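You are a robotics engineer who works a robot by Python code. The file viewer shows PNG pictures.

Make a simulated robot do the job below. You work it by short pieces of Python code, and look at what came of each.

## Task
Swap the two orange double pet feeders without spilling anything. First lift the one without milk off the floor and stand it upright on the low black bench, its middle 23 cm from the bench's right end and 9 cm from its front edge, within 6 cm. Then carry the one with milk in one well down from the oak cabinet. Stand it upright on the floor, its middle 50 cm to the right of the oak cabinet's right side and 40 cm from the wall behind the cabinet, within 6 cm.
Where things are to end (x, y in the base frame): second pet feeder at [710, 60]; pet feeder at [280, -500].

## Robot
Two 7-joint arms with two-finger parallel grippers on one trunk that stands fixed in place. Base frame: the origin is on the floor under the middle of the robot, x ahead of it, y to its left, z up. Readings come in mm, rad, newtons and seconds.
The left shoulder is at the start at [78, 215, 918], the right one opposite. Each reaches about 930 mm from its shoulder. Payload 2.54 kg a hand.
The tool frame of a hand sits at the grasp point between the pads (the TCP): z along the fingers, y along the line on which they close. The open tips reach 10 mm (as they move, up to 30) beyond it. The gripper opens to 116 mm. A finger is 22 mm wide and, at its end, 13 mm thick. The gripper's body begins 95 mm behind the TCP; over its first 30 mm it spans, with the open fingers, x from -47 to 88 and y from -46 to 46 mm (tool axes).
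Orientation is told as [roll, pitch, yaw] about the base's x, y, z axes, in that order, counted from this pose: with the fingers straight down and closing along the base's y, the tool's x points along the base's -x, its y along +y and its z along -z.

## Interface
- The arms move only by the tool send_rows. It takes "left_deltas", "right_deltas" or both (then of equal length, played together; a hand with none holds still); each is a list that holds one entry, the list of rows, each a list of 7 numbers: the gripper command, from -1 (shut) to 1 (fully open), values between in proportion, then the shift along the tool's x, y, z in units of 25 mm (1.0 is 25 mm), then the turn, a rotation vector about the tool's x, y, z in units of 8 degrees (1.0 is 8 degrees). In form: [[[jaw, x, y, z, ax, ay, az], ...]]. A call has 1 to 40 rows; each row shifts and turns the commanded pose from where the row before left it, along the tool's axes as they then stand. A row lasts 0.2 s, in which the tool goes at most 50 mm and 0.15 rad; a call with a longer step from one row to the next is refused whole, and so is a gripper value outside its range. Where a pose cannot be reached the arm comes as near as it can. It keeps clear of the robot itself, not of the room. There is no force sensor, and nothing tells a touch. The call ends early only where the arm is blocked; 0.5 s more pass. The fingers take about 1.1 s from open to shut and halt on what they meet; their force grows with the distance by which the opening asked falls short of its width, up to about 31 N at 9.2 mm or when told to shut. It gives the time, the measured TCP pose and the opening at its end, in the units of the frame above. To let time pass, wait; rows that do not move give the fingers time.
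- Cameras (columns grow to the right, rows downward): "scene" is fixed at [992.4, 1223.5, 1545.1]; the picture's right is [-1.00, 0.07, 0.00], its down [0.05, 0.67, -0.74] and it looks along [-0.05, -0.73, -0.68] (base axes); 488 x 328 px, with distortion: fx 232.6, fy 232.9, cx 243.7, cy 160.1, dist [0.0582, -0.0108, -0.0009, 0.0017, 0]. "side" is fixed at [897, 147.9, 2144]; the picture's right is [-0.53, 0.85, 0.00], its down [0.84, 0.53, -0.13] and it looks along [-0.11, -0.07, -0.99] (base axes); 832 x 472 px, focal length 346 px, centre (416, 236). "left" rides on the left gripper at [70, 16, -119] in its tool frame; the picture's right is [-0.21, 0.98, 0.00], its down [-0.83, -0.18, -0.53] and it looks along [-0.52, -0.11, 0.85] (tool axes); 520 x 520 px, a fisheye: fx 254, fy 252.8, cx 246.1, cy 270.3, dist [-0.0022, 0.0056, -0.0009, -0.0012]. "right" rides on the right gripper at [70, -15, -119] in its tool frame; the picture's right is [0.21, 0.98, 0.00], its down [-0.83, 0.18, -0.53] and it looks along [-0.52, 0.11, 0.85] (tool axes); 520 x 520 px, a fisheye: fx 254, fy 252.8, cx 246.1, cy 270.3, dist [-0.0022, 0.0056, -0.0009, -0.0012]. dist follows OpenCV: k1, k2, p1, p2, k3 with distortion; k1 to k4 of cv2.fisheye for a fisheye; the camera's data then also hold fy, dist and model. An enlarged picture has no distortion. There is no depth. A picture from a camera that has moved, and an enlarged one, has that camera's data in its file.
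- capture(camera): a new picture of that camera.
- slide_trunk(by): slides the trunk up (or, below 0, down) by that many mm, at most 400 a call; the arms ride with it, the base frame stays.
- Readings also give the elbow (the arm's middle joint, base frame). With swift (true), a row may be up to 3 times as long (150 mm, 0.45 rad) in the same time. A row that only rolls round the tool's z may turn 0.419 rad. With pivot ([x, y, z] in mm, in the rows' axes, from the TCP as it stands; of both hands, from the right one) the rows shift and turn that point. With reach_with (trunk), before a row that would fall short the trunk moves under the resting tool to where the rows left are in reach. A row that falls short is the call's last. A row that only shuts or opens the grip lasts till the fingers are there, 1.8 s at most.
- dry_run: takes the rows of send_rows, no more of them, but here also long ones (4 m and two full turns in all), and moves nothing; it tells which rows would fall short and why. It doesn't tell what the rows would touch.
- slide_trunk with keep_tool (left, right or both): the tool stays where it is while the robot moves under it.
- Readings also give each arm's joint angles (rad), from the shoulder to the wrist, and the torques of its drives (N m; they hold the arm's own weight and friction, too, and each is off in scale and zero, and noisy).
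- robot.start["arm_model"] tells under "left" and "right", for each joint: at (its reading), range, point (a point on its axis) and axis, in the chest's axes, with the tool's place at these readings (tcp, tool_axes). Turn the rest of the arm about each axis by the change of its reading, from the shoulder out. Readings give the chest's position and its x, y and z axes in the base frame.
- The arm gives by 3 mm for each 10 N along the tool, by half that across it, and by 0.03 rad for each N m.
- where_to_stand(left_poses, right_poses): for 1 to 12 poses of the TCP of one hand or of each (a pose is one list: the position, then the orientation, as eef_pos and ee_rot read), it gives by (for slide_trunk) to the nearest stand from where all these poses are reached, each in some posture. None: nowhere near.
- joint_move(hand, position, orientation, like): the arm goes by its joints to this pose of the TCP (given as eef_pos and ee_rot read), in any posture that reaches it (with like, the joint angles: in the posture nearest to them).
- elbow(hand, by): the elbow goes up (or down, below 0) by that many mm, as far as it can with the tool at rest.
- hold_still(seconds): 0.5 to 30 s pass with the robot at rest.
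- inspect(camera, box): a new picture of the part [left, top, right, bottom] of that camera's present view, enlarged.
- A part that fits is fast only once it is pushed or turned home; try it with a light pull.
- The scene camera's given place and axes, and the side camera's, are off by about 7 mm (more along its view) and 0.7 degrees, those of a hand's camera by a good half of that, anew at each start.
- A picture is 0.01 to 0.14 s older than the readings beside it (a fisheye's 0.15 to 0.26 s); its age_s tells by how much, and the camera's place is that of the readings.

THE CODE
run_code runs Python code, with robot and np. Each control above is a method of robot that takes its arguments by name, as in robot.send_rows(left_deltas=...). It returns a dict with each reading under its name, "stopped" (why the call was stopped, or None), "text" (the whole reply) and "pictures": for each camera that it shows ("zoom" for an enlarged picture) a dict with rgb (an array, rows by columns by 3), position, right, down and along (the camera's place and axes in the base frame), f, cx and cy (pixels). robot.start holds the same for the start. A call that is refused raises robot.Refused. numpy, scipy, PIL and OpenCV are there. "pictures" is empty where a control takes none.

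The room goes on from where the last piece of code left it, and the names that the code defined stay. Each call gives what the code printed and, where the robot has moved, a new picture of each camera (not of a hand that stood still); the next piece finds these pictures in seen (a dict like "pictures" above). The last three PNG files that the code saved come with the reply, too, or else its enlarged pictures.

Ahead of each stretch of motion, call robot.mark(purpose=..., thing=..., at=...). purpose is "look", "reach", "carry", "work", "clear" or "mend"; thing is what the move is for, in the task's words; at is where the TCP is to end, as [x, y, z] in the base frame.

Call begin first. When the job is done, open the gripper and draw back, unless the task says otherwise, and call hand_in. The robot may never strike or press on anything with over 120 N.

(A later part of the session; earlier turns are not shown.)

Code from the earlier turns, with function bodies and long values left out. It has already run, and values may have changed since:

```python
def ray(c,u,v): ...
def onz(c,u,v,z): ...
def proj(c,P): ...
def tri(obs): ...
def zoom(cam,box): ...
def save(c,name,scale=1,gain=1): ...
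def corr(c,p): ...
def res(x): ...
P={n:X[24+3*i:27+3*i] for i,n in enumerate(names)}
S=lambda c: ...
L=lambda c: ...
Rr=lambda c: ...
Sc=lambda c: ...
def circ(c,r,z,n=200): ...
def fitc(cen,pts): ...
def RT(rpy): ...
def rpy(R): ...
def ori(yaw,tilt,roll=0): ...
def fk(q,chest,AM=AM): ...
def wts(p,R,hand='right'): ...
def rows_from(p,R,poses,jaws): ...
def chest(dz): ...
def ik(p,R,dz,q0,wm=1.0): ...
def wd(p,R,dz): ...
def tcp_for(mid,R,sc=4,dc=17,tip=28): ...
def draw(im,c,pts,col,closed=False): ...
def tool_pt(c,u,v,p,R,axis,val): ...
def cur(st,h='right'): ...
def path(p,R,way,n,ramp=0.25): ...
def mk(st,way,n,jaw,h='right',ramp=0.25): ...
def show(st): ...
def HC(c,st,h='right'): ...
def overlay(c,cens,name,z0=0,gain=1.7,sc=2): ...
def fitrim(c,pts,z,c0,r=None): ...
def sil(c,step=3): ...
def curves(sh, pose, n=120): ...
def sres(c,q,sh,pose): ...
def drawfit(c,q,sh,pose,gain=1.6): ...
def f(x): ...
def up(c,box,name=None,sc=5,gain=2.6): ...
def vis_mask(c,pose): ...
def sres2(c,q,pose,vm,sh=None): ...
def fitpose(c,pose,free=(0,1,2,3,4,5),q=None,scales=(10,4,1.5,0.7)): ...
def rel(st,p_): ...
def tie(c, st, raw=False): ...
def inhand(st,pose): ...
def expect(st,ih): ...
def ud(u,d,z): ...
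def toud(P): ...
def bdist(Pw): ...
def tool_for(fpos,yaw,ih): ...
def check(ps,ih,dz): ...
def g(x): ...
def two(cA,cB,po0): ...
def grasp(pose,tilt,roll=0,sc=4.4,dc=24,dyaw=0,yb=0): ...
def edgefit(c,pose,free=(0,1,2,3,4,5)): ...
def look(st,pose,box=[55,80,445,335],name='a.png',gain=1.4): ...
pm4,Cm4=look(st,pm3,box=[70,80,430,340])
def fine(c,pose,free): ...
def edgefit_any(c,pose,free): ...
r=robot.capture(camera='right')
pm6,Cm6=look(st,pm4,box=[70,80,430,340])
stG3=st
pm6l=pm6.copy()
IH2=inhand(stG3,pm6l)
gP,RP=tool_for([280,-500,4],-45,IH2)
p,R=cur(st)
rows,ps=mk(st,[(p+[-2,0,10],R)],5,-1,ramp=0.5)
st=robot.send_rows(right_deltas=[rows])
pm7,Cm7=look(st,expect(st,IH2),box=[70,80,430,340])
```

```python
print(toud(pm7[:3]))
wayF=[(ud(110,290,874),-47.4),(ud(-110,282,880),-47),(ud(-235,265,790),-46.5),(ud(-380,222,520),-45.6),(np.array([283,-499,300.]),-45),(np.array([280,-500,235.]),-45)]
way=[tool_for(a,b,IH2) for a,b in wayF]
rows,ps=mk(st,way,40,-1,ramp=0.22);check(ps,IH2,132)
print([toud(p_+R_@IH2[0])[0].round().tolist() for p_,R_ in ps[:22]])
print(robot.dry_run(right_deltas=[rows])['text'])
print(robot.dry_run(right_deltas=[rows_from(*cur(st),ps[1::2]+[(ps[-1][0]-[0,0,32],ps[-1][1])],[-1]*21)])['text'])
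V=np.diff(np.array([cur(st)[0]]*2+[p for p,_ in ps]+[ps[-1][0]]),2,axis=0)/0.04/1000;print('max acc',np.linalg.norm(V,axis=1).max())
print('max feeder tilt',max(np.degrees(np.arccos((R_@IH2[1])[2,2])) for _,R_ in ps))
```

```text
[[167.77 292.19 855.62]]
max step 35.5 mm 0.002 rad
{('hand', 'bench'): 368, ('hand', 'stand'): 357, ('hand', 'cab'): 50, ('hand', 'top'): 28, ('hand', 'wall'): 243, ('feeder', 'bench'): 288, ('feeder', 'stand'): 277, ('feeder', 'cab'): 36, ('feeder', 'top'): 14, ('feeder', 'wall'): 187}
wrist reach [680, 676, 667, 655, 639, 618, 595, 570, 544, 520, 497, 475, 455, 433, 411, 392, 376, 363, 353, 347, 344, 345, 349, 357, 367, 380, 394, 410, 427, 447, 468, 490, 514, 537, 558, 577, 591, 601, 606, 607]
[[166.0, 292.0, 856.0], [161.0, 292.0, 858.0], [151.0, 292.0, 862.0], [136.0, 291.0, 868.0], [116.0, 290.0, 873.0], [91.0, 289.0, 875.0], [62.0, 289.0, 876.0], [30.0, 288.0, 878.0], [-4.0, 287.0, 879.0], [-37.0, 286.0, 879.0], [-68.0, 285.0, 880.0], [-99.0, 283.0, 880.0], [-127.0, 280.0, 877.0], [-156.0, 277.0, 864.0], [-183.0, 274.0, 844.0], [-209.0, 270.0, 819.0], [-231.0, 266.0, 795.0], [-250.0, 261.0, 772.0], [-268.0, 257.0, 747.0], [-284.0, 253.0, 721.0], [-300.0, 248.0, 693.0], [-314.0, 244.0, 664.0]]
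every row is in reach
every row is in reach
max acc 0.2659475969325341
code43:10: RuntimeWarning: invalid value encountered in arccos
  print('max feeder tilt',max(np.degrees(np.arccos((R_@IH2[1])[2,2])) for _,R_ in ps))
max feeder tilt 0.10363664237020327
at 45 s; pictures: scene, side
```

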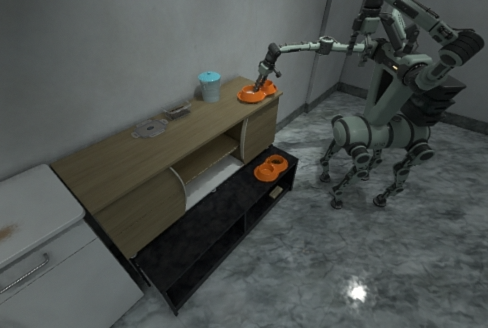

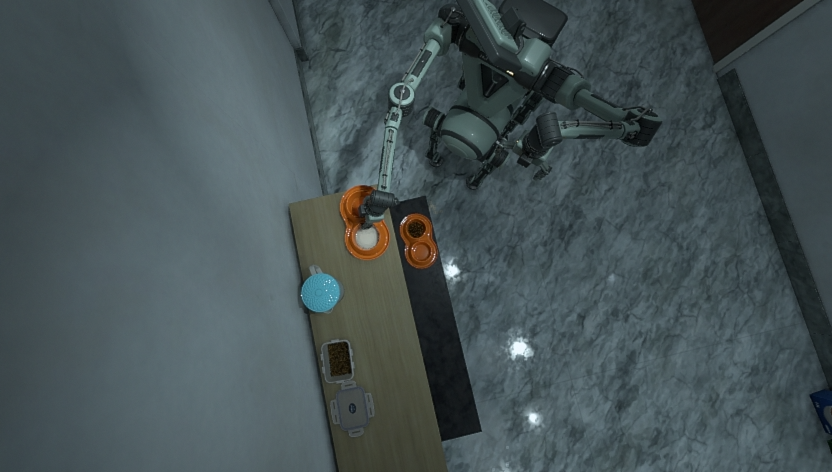

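```python
st=robot.send_rows(right_deltas=[rows]);show(st);print(ps[-1][0],rpy(ps[-1][1]))
pm8,Cm8=look(st,expect(st,IH2),box=[70,80,430,340])
```

```text
None {'t': 53.3, 'right_eef_pos': [273.6, -499.9, 283.7], 'right_ee_rot': [0.047, -0.374, -0.805], 'right_finger_gap': 36.2, 'right_joint angles': [0.297, 0.925, -1.695, 1.098, -0.208, -0.415, 2.618], 'right_joint torques': [6.04, 11.2, 1.62, 0.73, -0.08, -0.62, -0.05], 'right_elbow': [141.8, -483.7, 835.2], "right joints allow a turn about the tool's z of": [3.491, -6.283], 'trunk travel left (down, up)': [-288.0, 1.0], 'chest position': [48.3, 0.2, 1052.2]}
[ 272.66 -497.65  283.56] [ 0.05 -0.38 -0.8 ]
feeder [ 281.06 -502.38  235.42] [  0.04  -0.54 -45.47] | tip s,y,depth 4.15 -2.28 25.55 | tool z in feeder [20.9   2.42] yaw -0.3
err 0.28 223
at 53 s; pictures: scene, right, side, a.png
```

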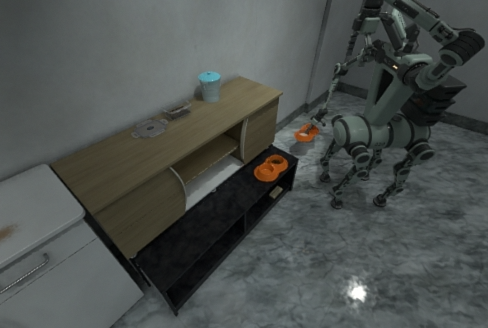

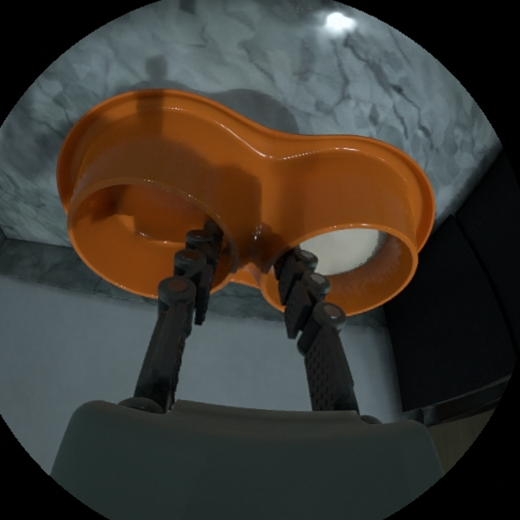

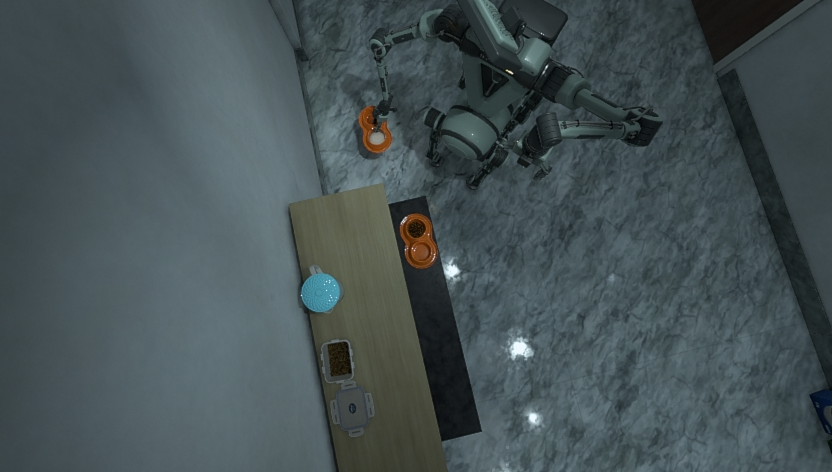

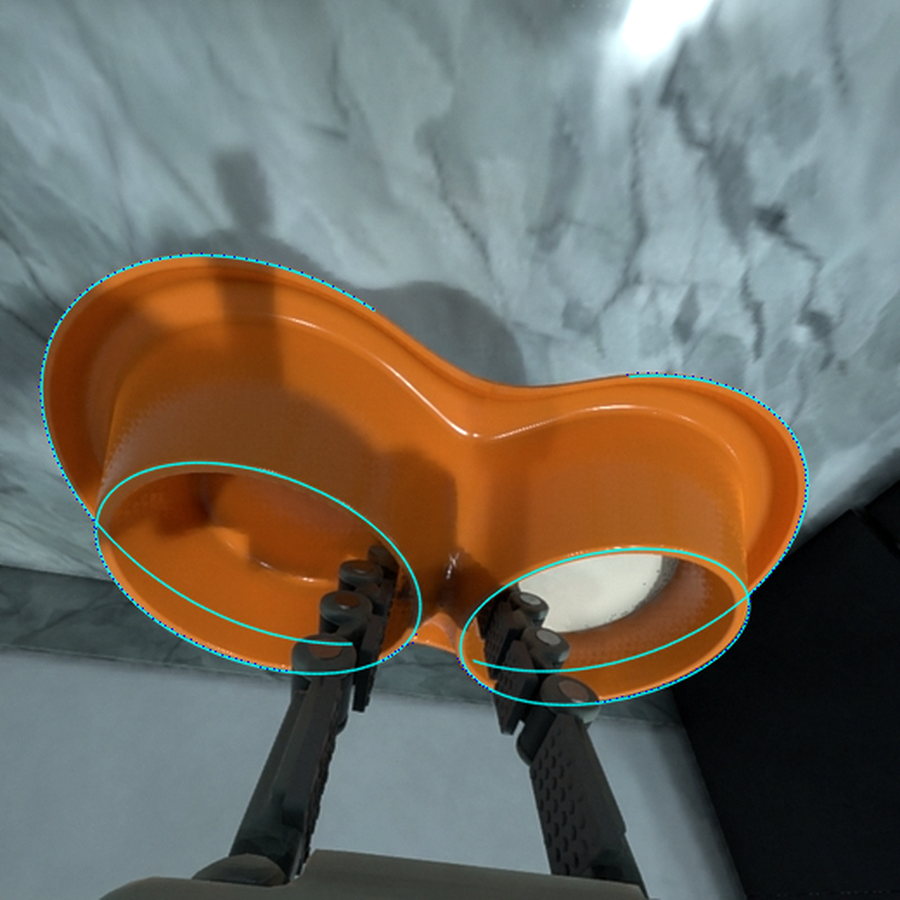

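```python
st=robot.slide_trunk(by=-195);show(st)
pm9,Cm9=look(st,expect(st,IH2),box=[70,80,430,340])
p,R=cur(st)
tgt=np.array([gP[0],gP[1],51.8])
rows,ps=mk(st,[(tgt,R)],8,-1,ramp=0.5);print(tgt,wd(tgt,R,st['chest position'][2]-918))
print(robot.dry_run(right_deltas=[rows])['text'])
```

```text
None {'t': 56.3, 'right_eef_pos': [273.9, -499.0, 90.1], 'right_ee_rot': [0.051, -0.373, -0.804], 'right_finger_gap': 36.2, 'right_joint angles': [0.279, 0.93, -1.662, 1.105, -0.201, -0.415, 2.588], 'right_joint torques': [5.35, 10.98, 1.97, 0.05, -0.23, -0.67, 0.02], 'right_elbow': [140.3, -484.0, 640.4], 'trunk travel left (down, up)': [-93.0, 196.0], 'chest position': [48.4, -0.2, 858.3]}
feeder [ 281.44 -501.3    41.46] [  0.15  -0.15 -45.36] | tip s,y,depth 4.06 -2.3 25.17 | tool z in feeder [21.23  2.52] yaw -0.3
err 0.33 227
max step 8.0 mm 0.0 rad
[ 272.66 -497.65   51.8 ] 643.679469168386
every row is in reach
at 56 s; pictures: scene, right, left, side, a.png
```

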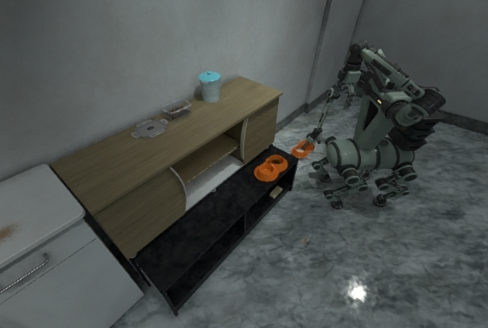

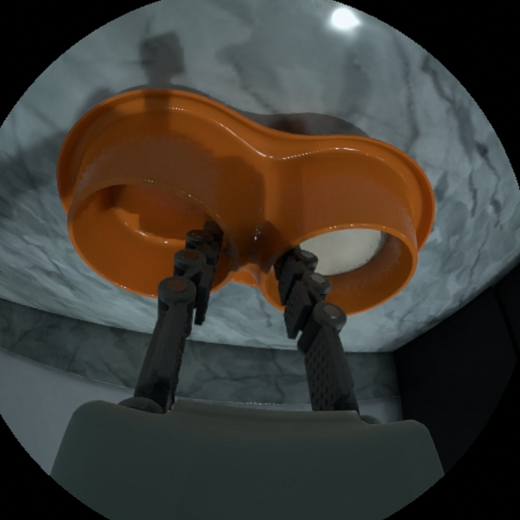

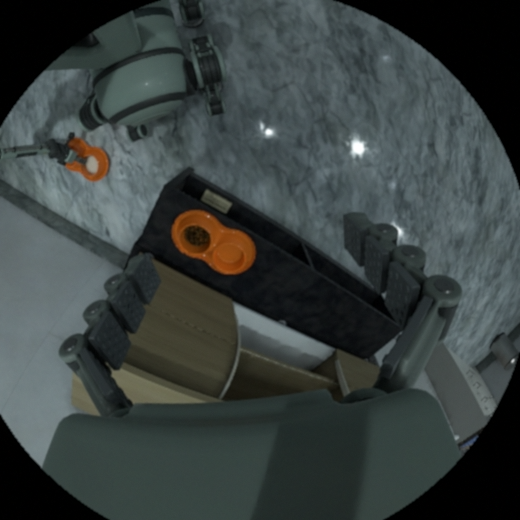

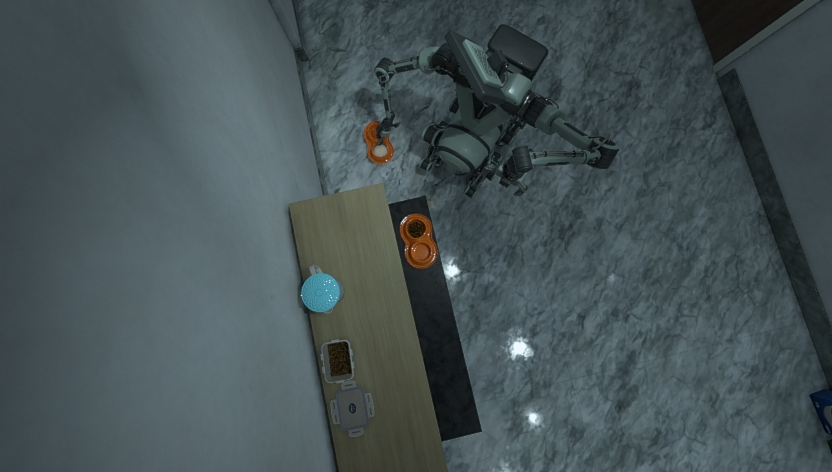

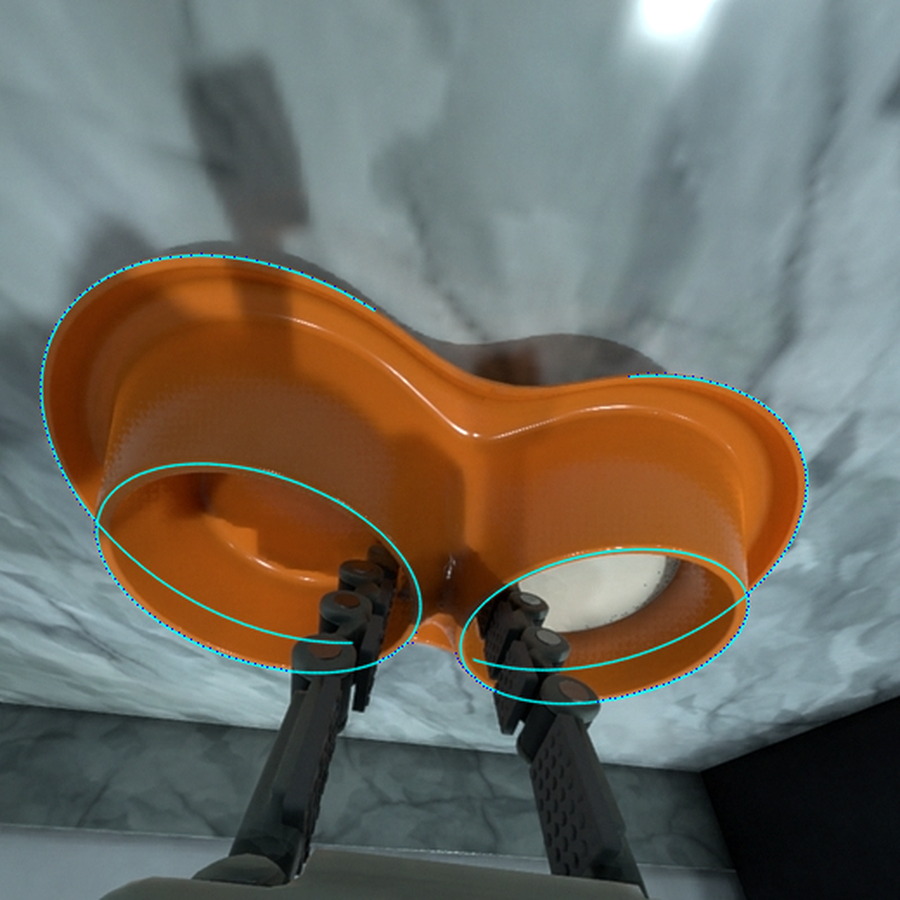

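```python
st=robot.send_rows(right_deltas=[rows]);show(st)
pm10,Cm10=look(st,expect(st,IH2),box=[70,80,430,340])
Zc10=zoom('scene',[280,135,326,170]);save(Zc10,'b.png',2,1.4);Zs10=zoom('side',[345,110,415,180])
print(two(S(Zs10),Sc(Zc10),pm10*[1,1,1,0,0,1]))
```

```text
None {'t': 58.0, 'right_eef_pos': [271.4, -498.8, 51.2], 'right_ee_rot': [0.048, -0.375, -0.802], 'right_finger_gap': 36.2, 'right_joint angles': [0.204, 0.794, -1.552, 0.873, -0.271, -0.321, 2.594], 'right_joint torques': [5.08, 10.38, 0.74, -0.78, 0.2, -0.48, 0.01], 'right_elbow': [131.1, -451.0, 602.2], "right joints allow a turn about the tool's z of": [4.712, -6.283], 'trunk travel left (down, up)': [-93.0, 196.0], 'chest position': [47.4, 0.5, 856.7]}
feeder [ 278.92 -501.24    2.57] [ -0.01  -0.3  -45.33] | tip s,y,depth 4.07 -2.32 25.18 | tool z in feeder [21.19  2.54] yaw -0.4
err 0.3 228
[ 277.66 -498.32    3.21   -0.8 ]
at 58 s; pictures: scene, right, side, a.png, b.png
```

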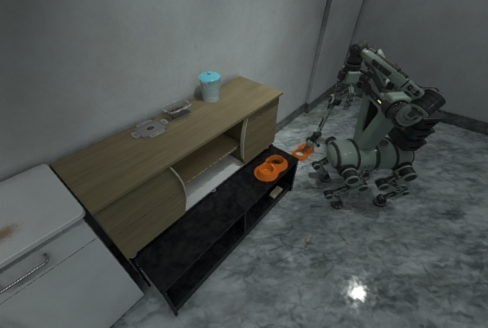

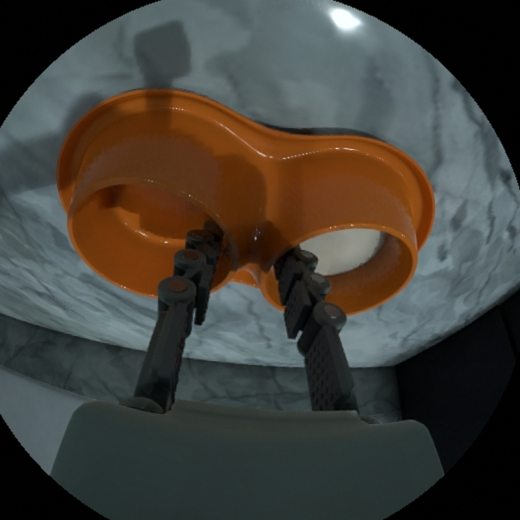

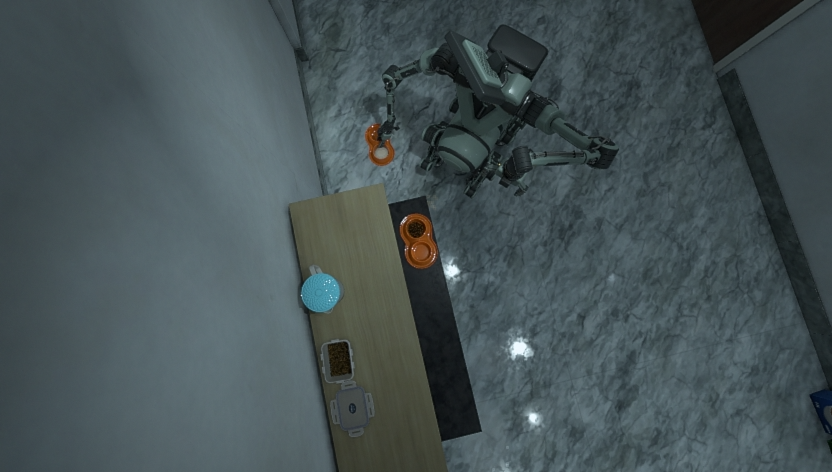

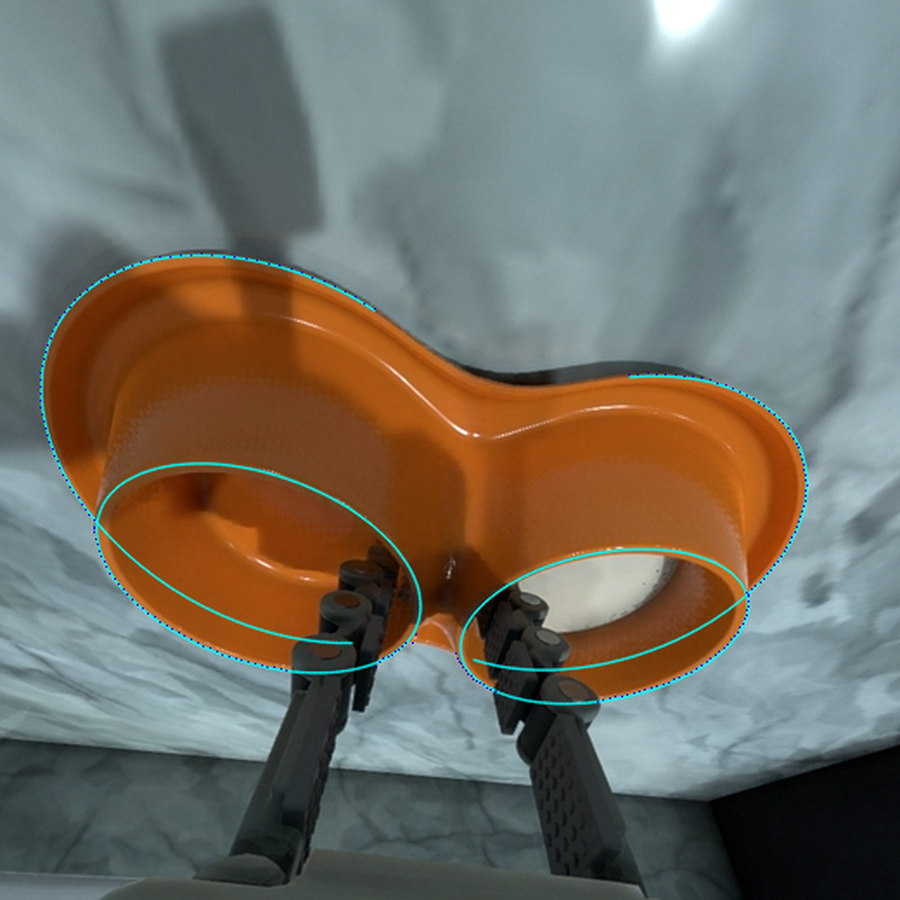

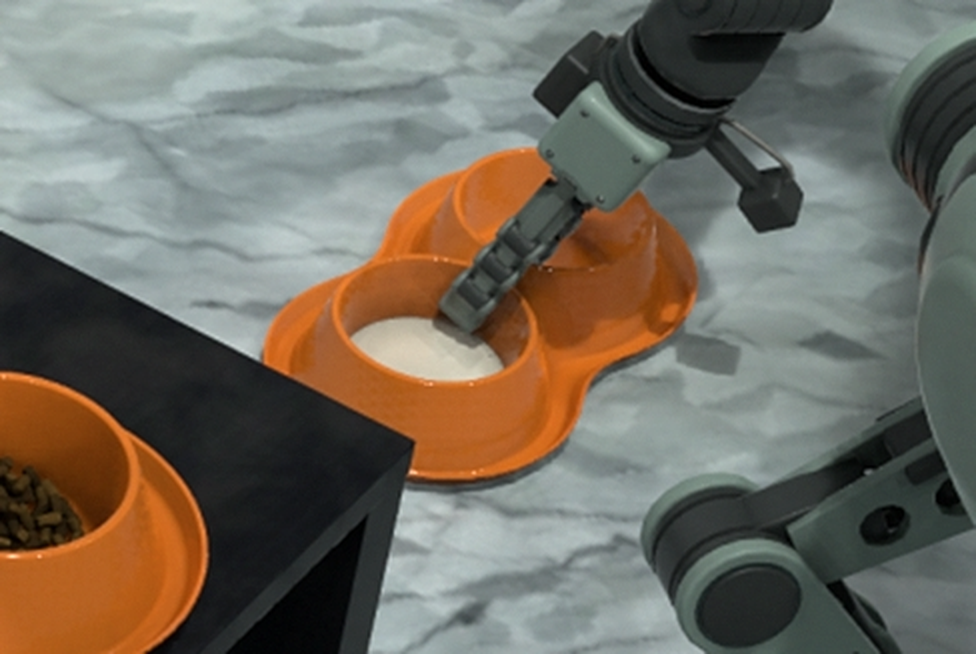

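```python
p,R=cur(st); end=p+np.array([-12,8,215.])
robot.mark(purpose='clear',thing='pet feeder with milk',at=[float(v) for v in end])
j=64/58-1;n=11
rows,ps=mk(st,[(p+[-7,7,50],R),(end,R)],n,[j]*5+[0.4,0.7,1,1,1,1],ramp=0.4)
rows=[[j,0,0,0,0,0,0]]+rows
print([round(float(p_[2])) for p_,_ in ps])
d=robot.dry_run(right_deltas=[rows])['text'];print(d)
if d.startswith('every'):
    st=robot.send_rows(right_deltas=[rows]);show(st)
```

```text
max step 29.4 mm 0.0 rad
[54, 66, 87, 114, 143, 172, 202, 229, 251, 263, 266]
every row is in reach
None {'t': 61.4, 'right_eef_pos': [259.2, -490.7, 266.5], 'right_ee_rot': [0.051, -0.375, -0.798], 'right_finger_gap': 115.6, 'right_joint angles': [0.295, 1.429, -1.569, 1.855, -0.014, -0.654, 2.337], 'right_joint torques': [3.72, 12.2, 2.78, 2.56, -0.36, -0.23, 0.04], 'right_elbow': [95.9, -560.1, 789.4], "right joints allow a turn about the tool's z of": [0.698, -5.585], 'trunk travel left (down, up)': [-93.0, 196.0], 'chest position': [47.4, -0.0, 855.8]}
at 61 s; pictures: scene, right, side
```

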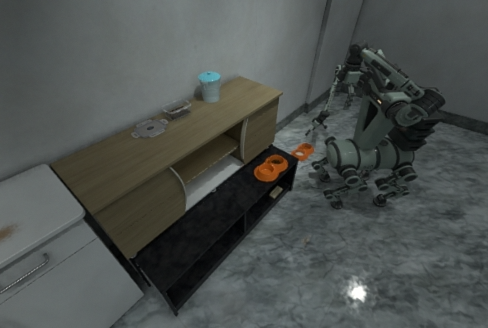

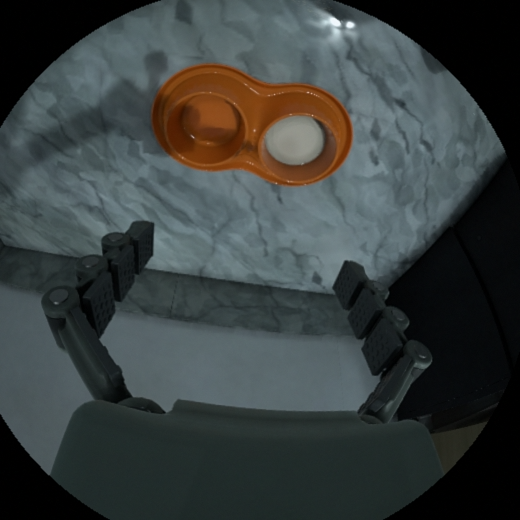

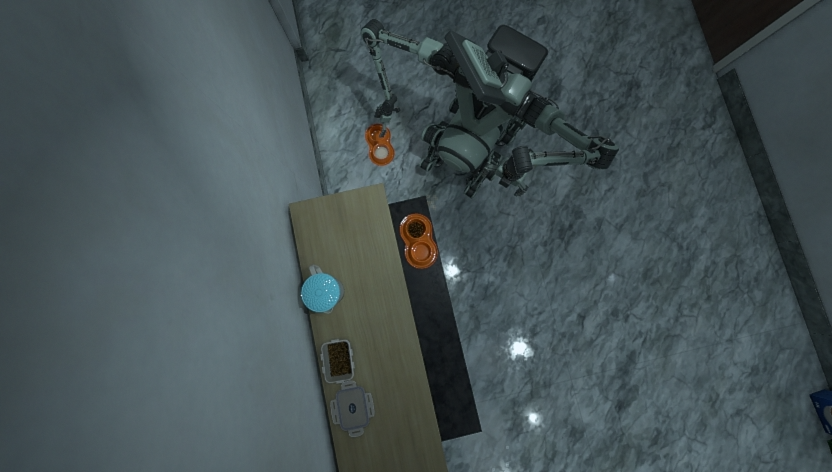

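```python
A=S(zoom('side',[345,110,415,180]));Bz=Sc(zoom('scene',[285,138,323,166]))
Bz['rgb']=Bz['rgb'].copy()
fm=two(A,Bz,np.array([278,-499,3,0,0,-.8]));print('milk feeder',fm,'right of cabinet',toud(P['cc'])[0,0]-toud(fm[:3])[0,0],'from wall',toud(P['seam1'])[0,1]+8-toud(fm[:3])[0,1])
A2=S(zoom('side',[385,205,455,277]));B2=Sc(zoom('scene',[250,150,292,186]))
fb=two(A2,B2,np.array([712,61,363,0,0,-.78]));print('kibble feeder',fb,toud(fb[:3]))
save(zoom('side',[305,105,415,200]),'a.png',2,1.6); save(zoom('side',[285,175,455,330]),'b.png',2,1.6); save(zoom('right',[120,40,500,290]),'c.png',2,1.6)
```

```text
milk feeder [ 277.72 -498.18    4.12   -0.79] right of cabinet 501.04887691576454 from wall 404.3055548510242
kibble feeder [710.72  62.29 365.99  -0.79] [[227.15  89.99 365.99]]
at 61 s; pictures: a.png, b.png, c.png
```

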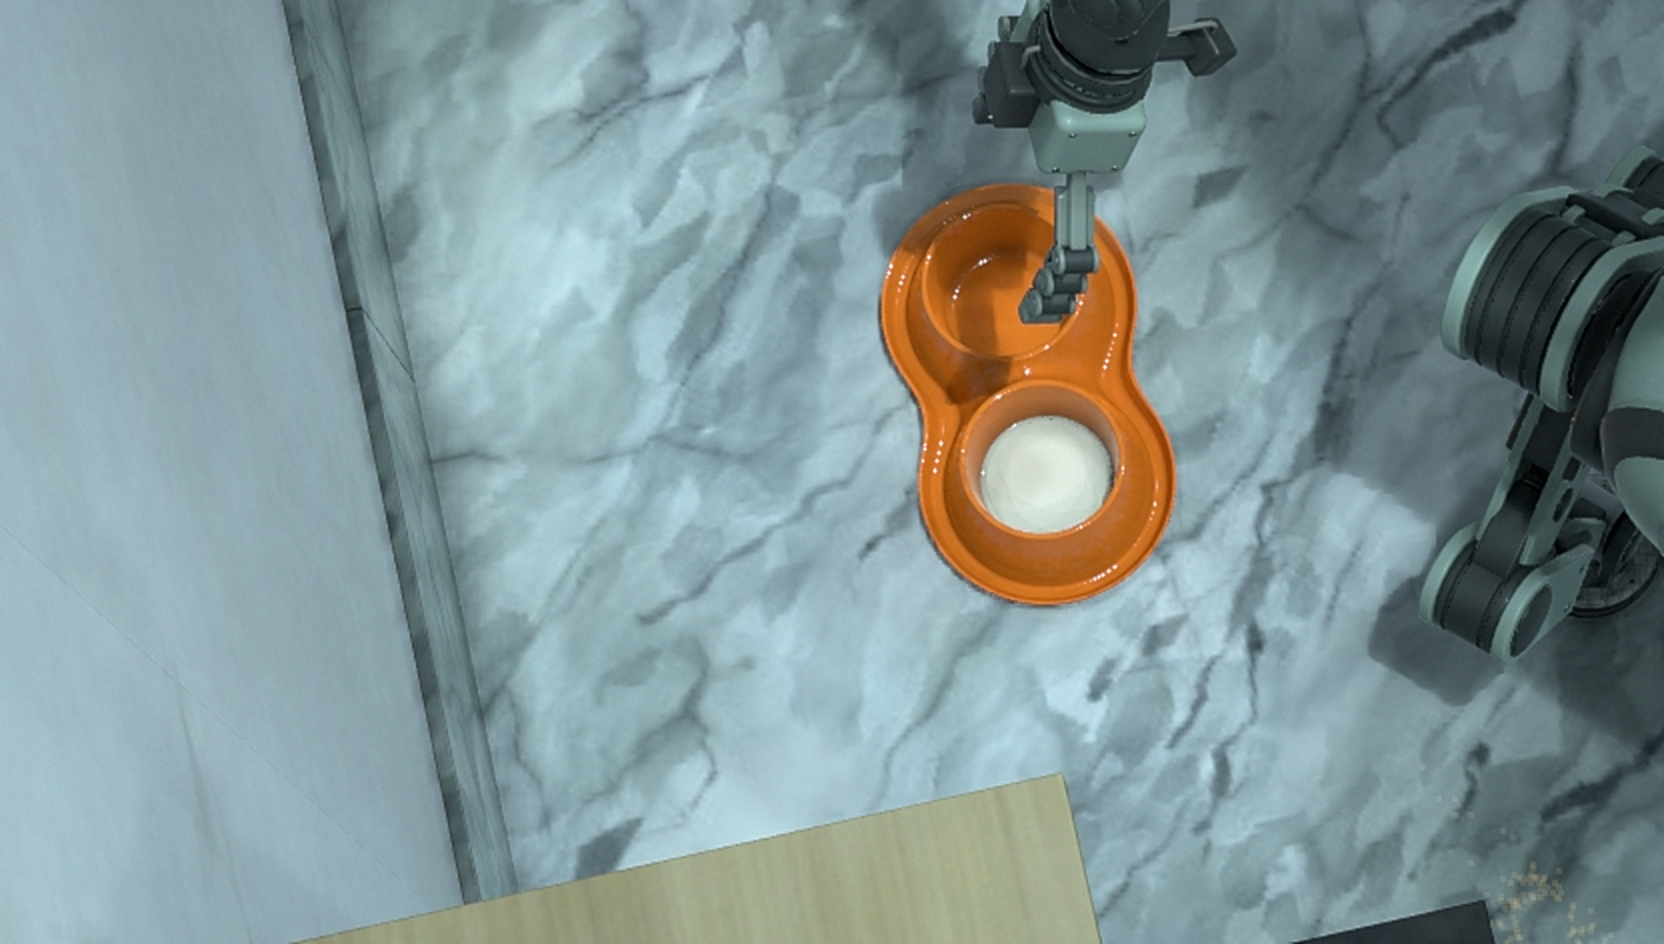

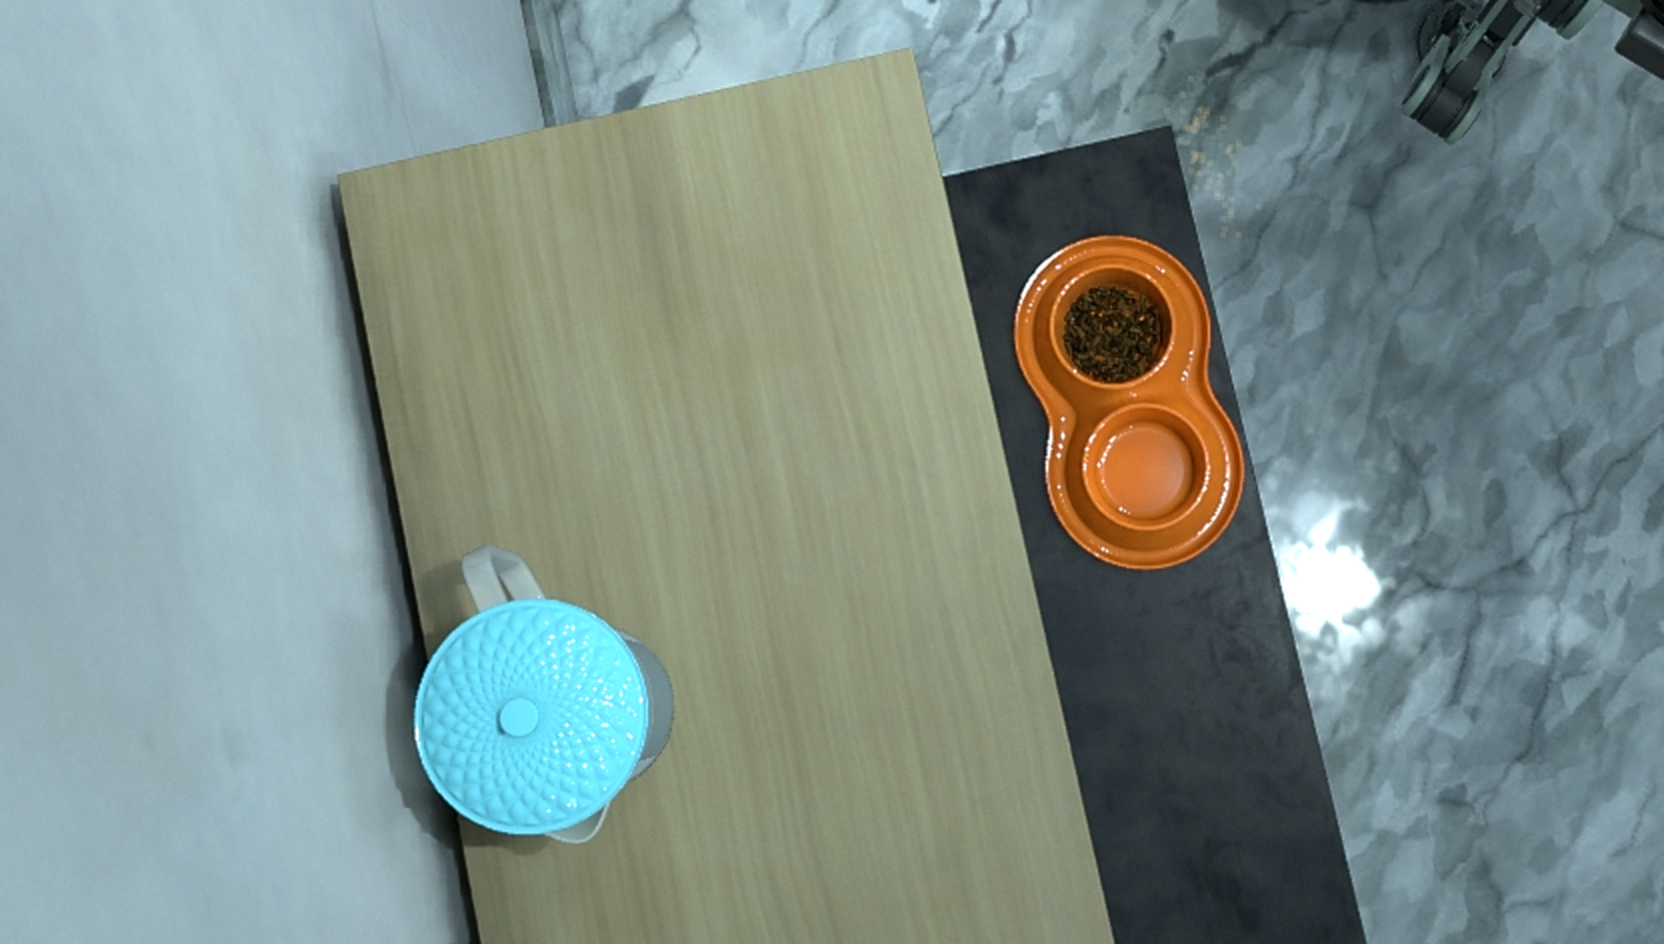

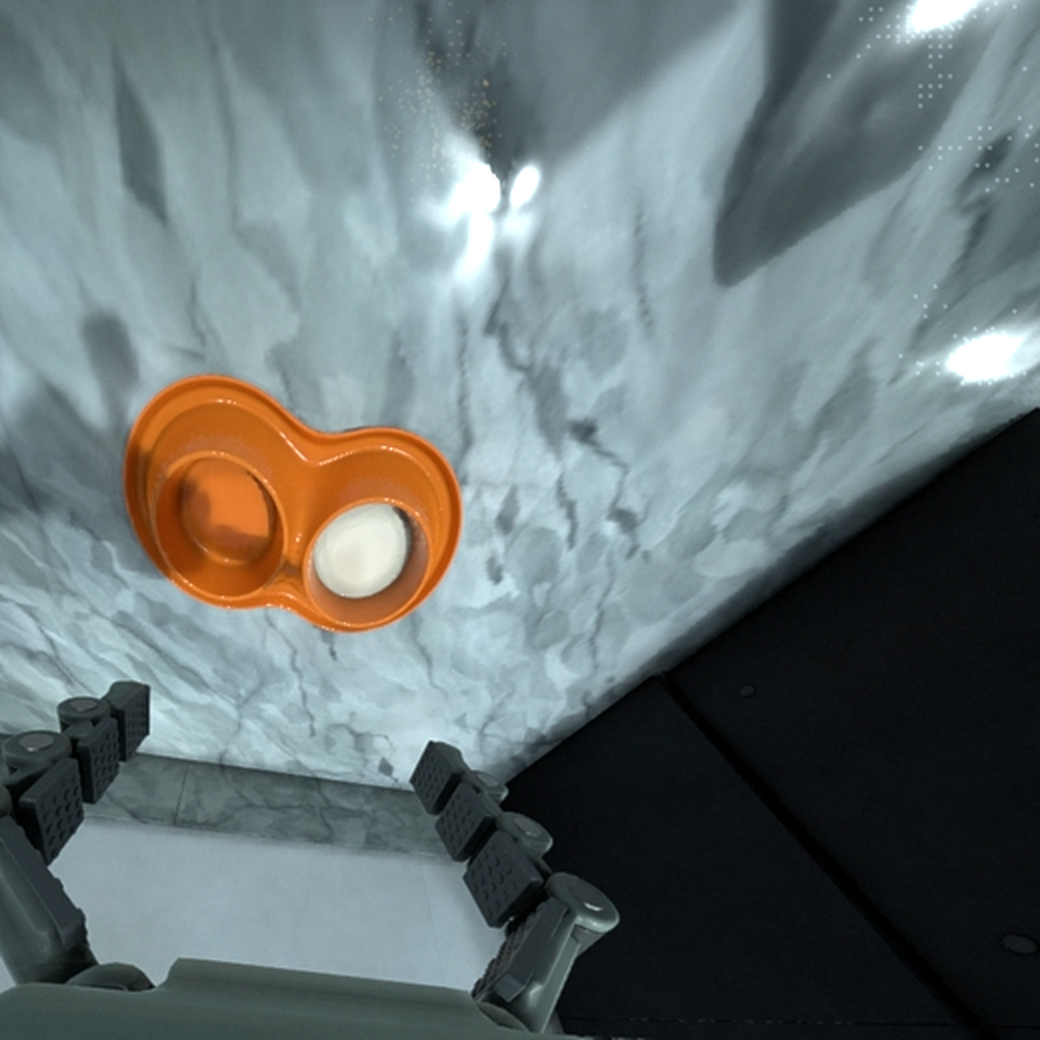

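Request:
hand_in()

```text
Handed in.
```

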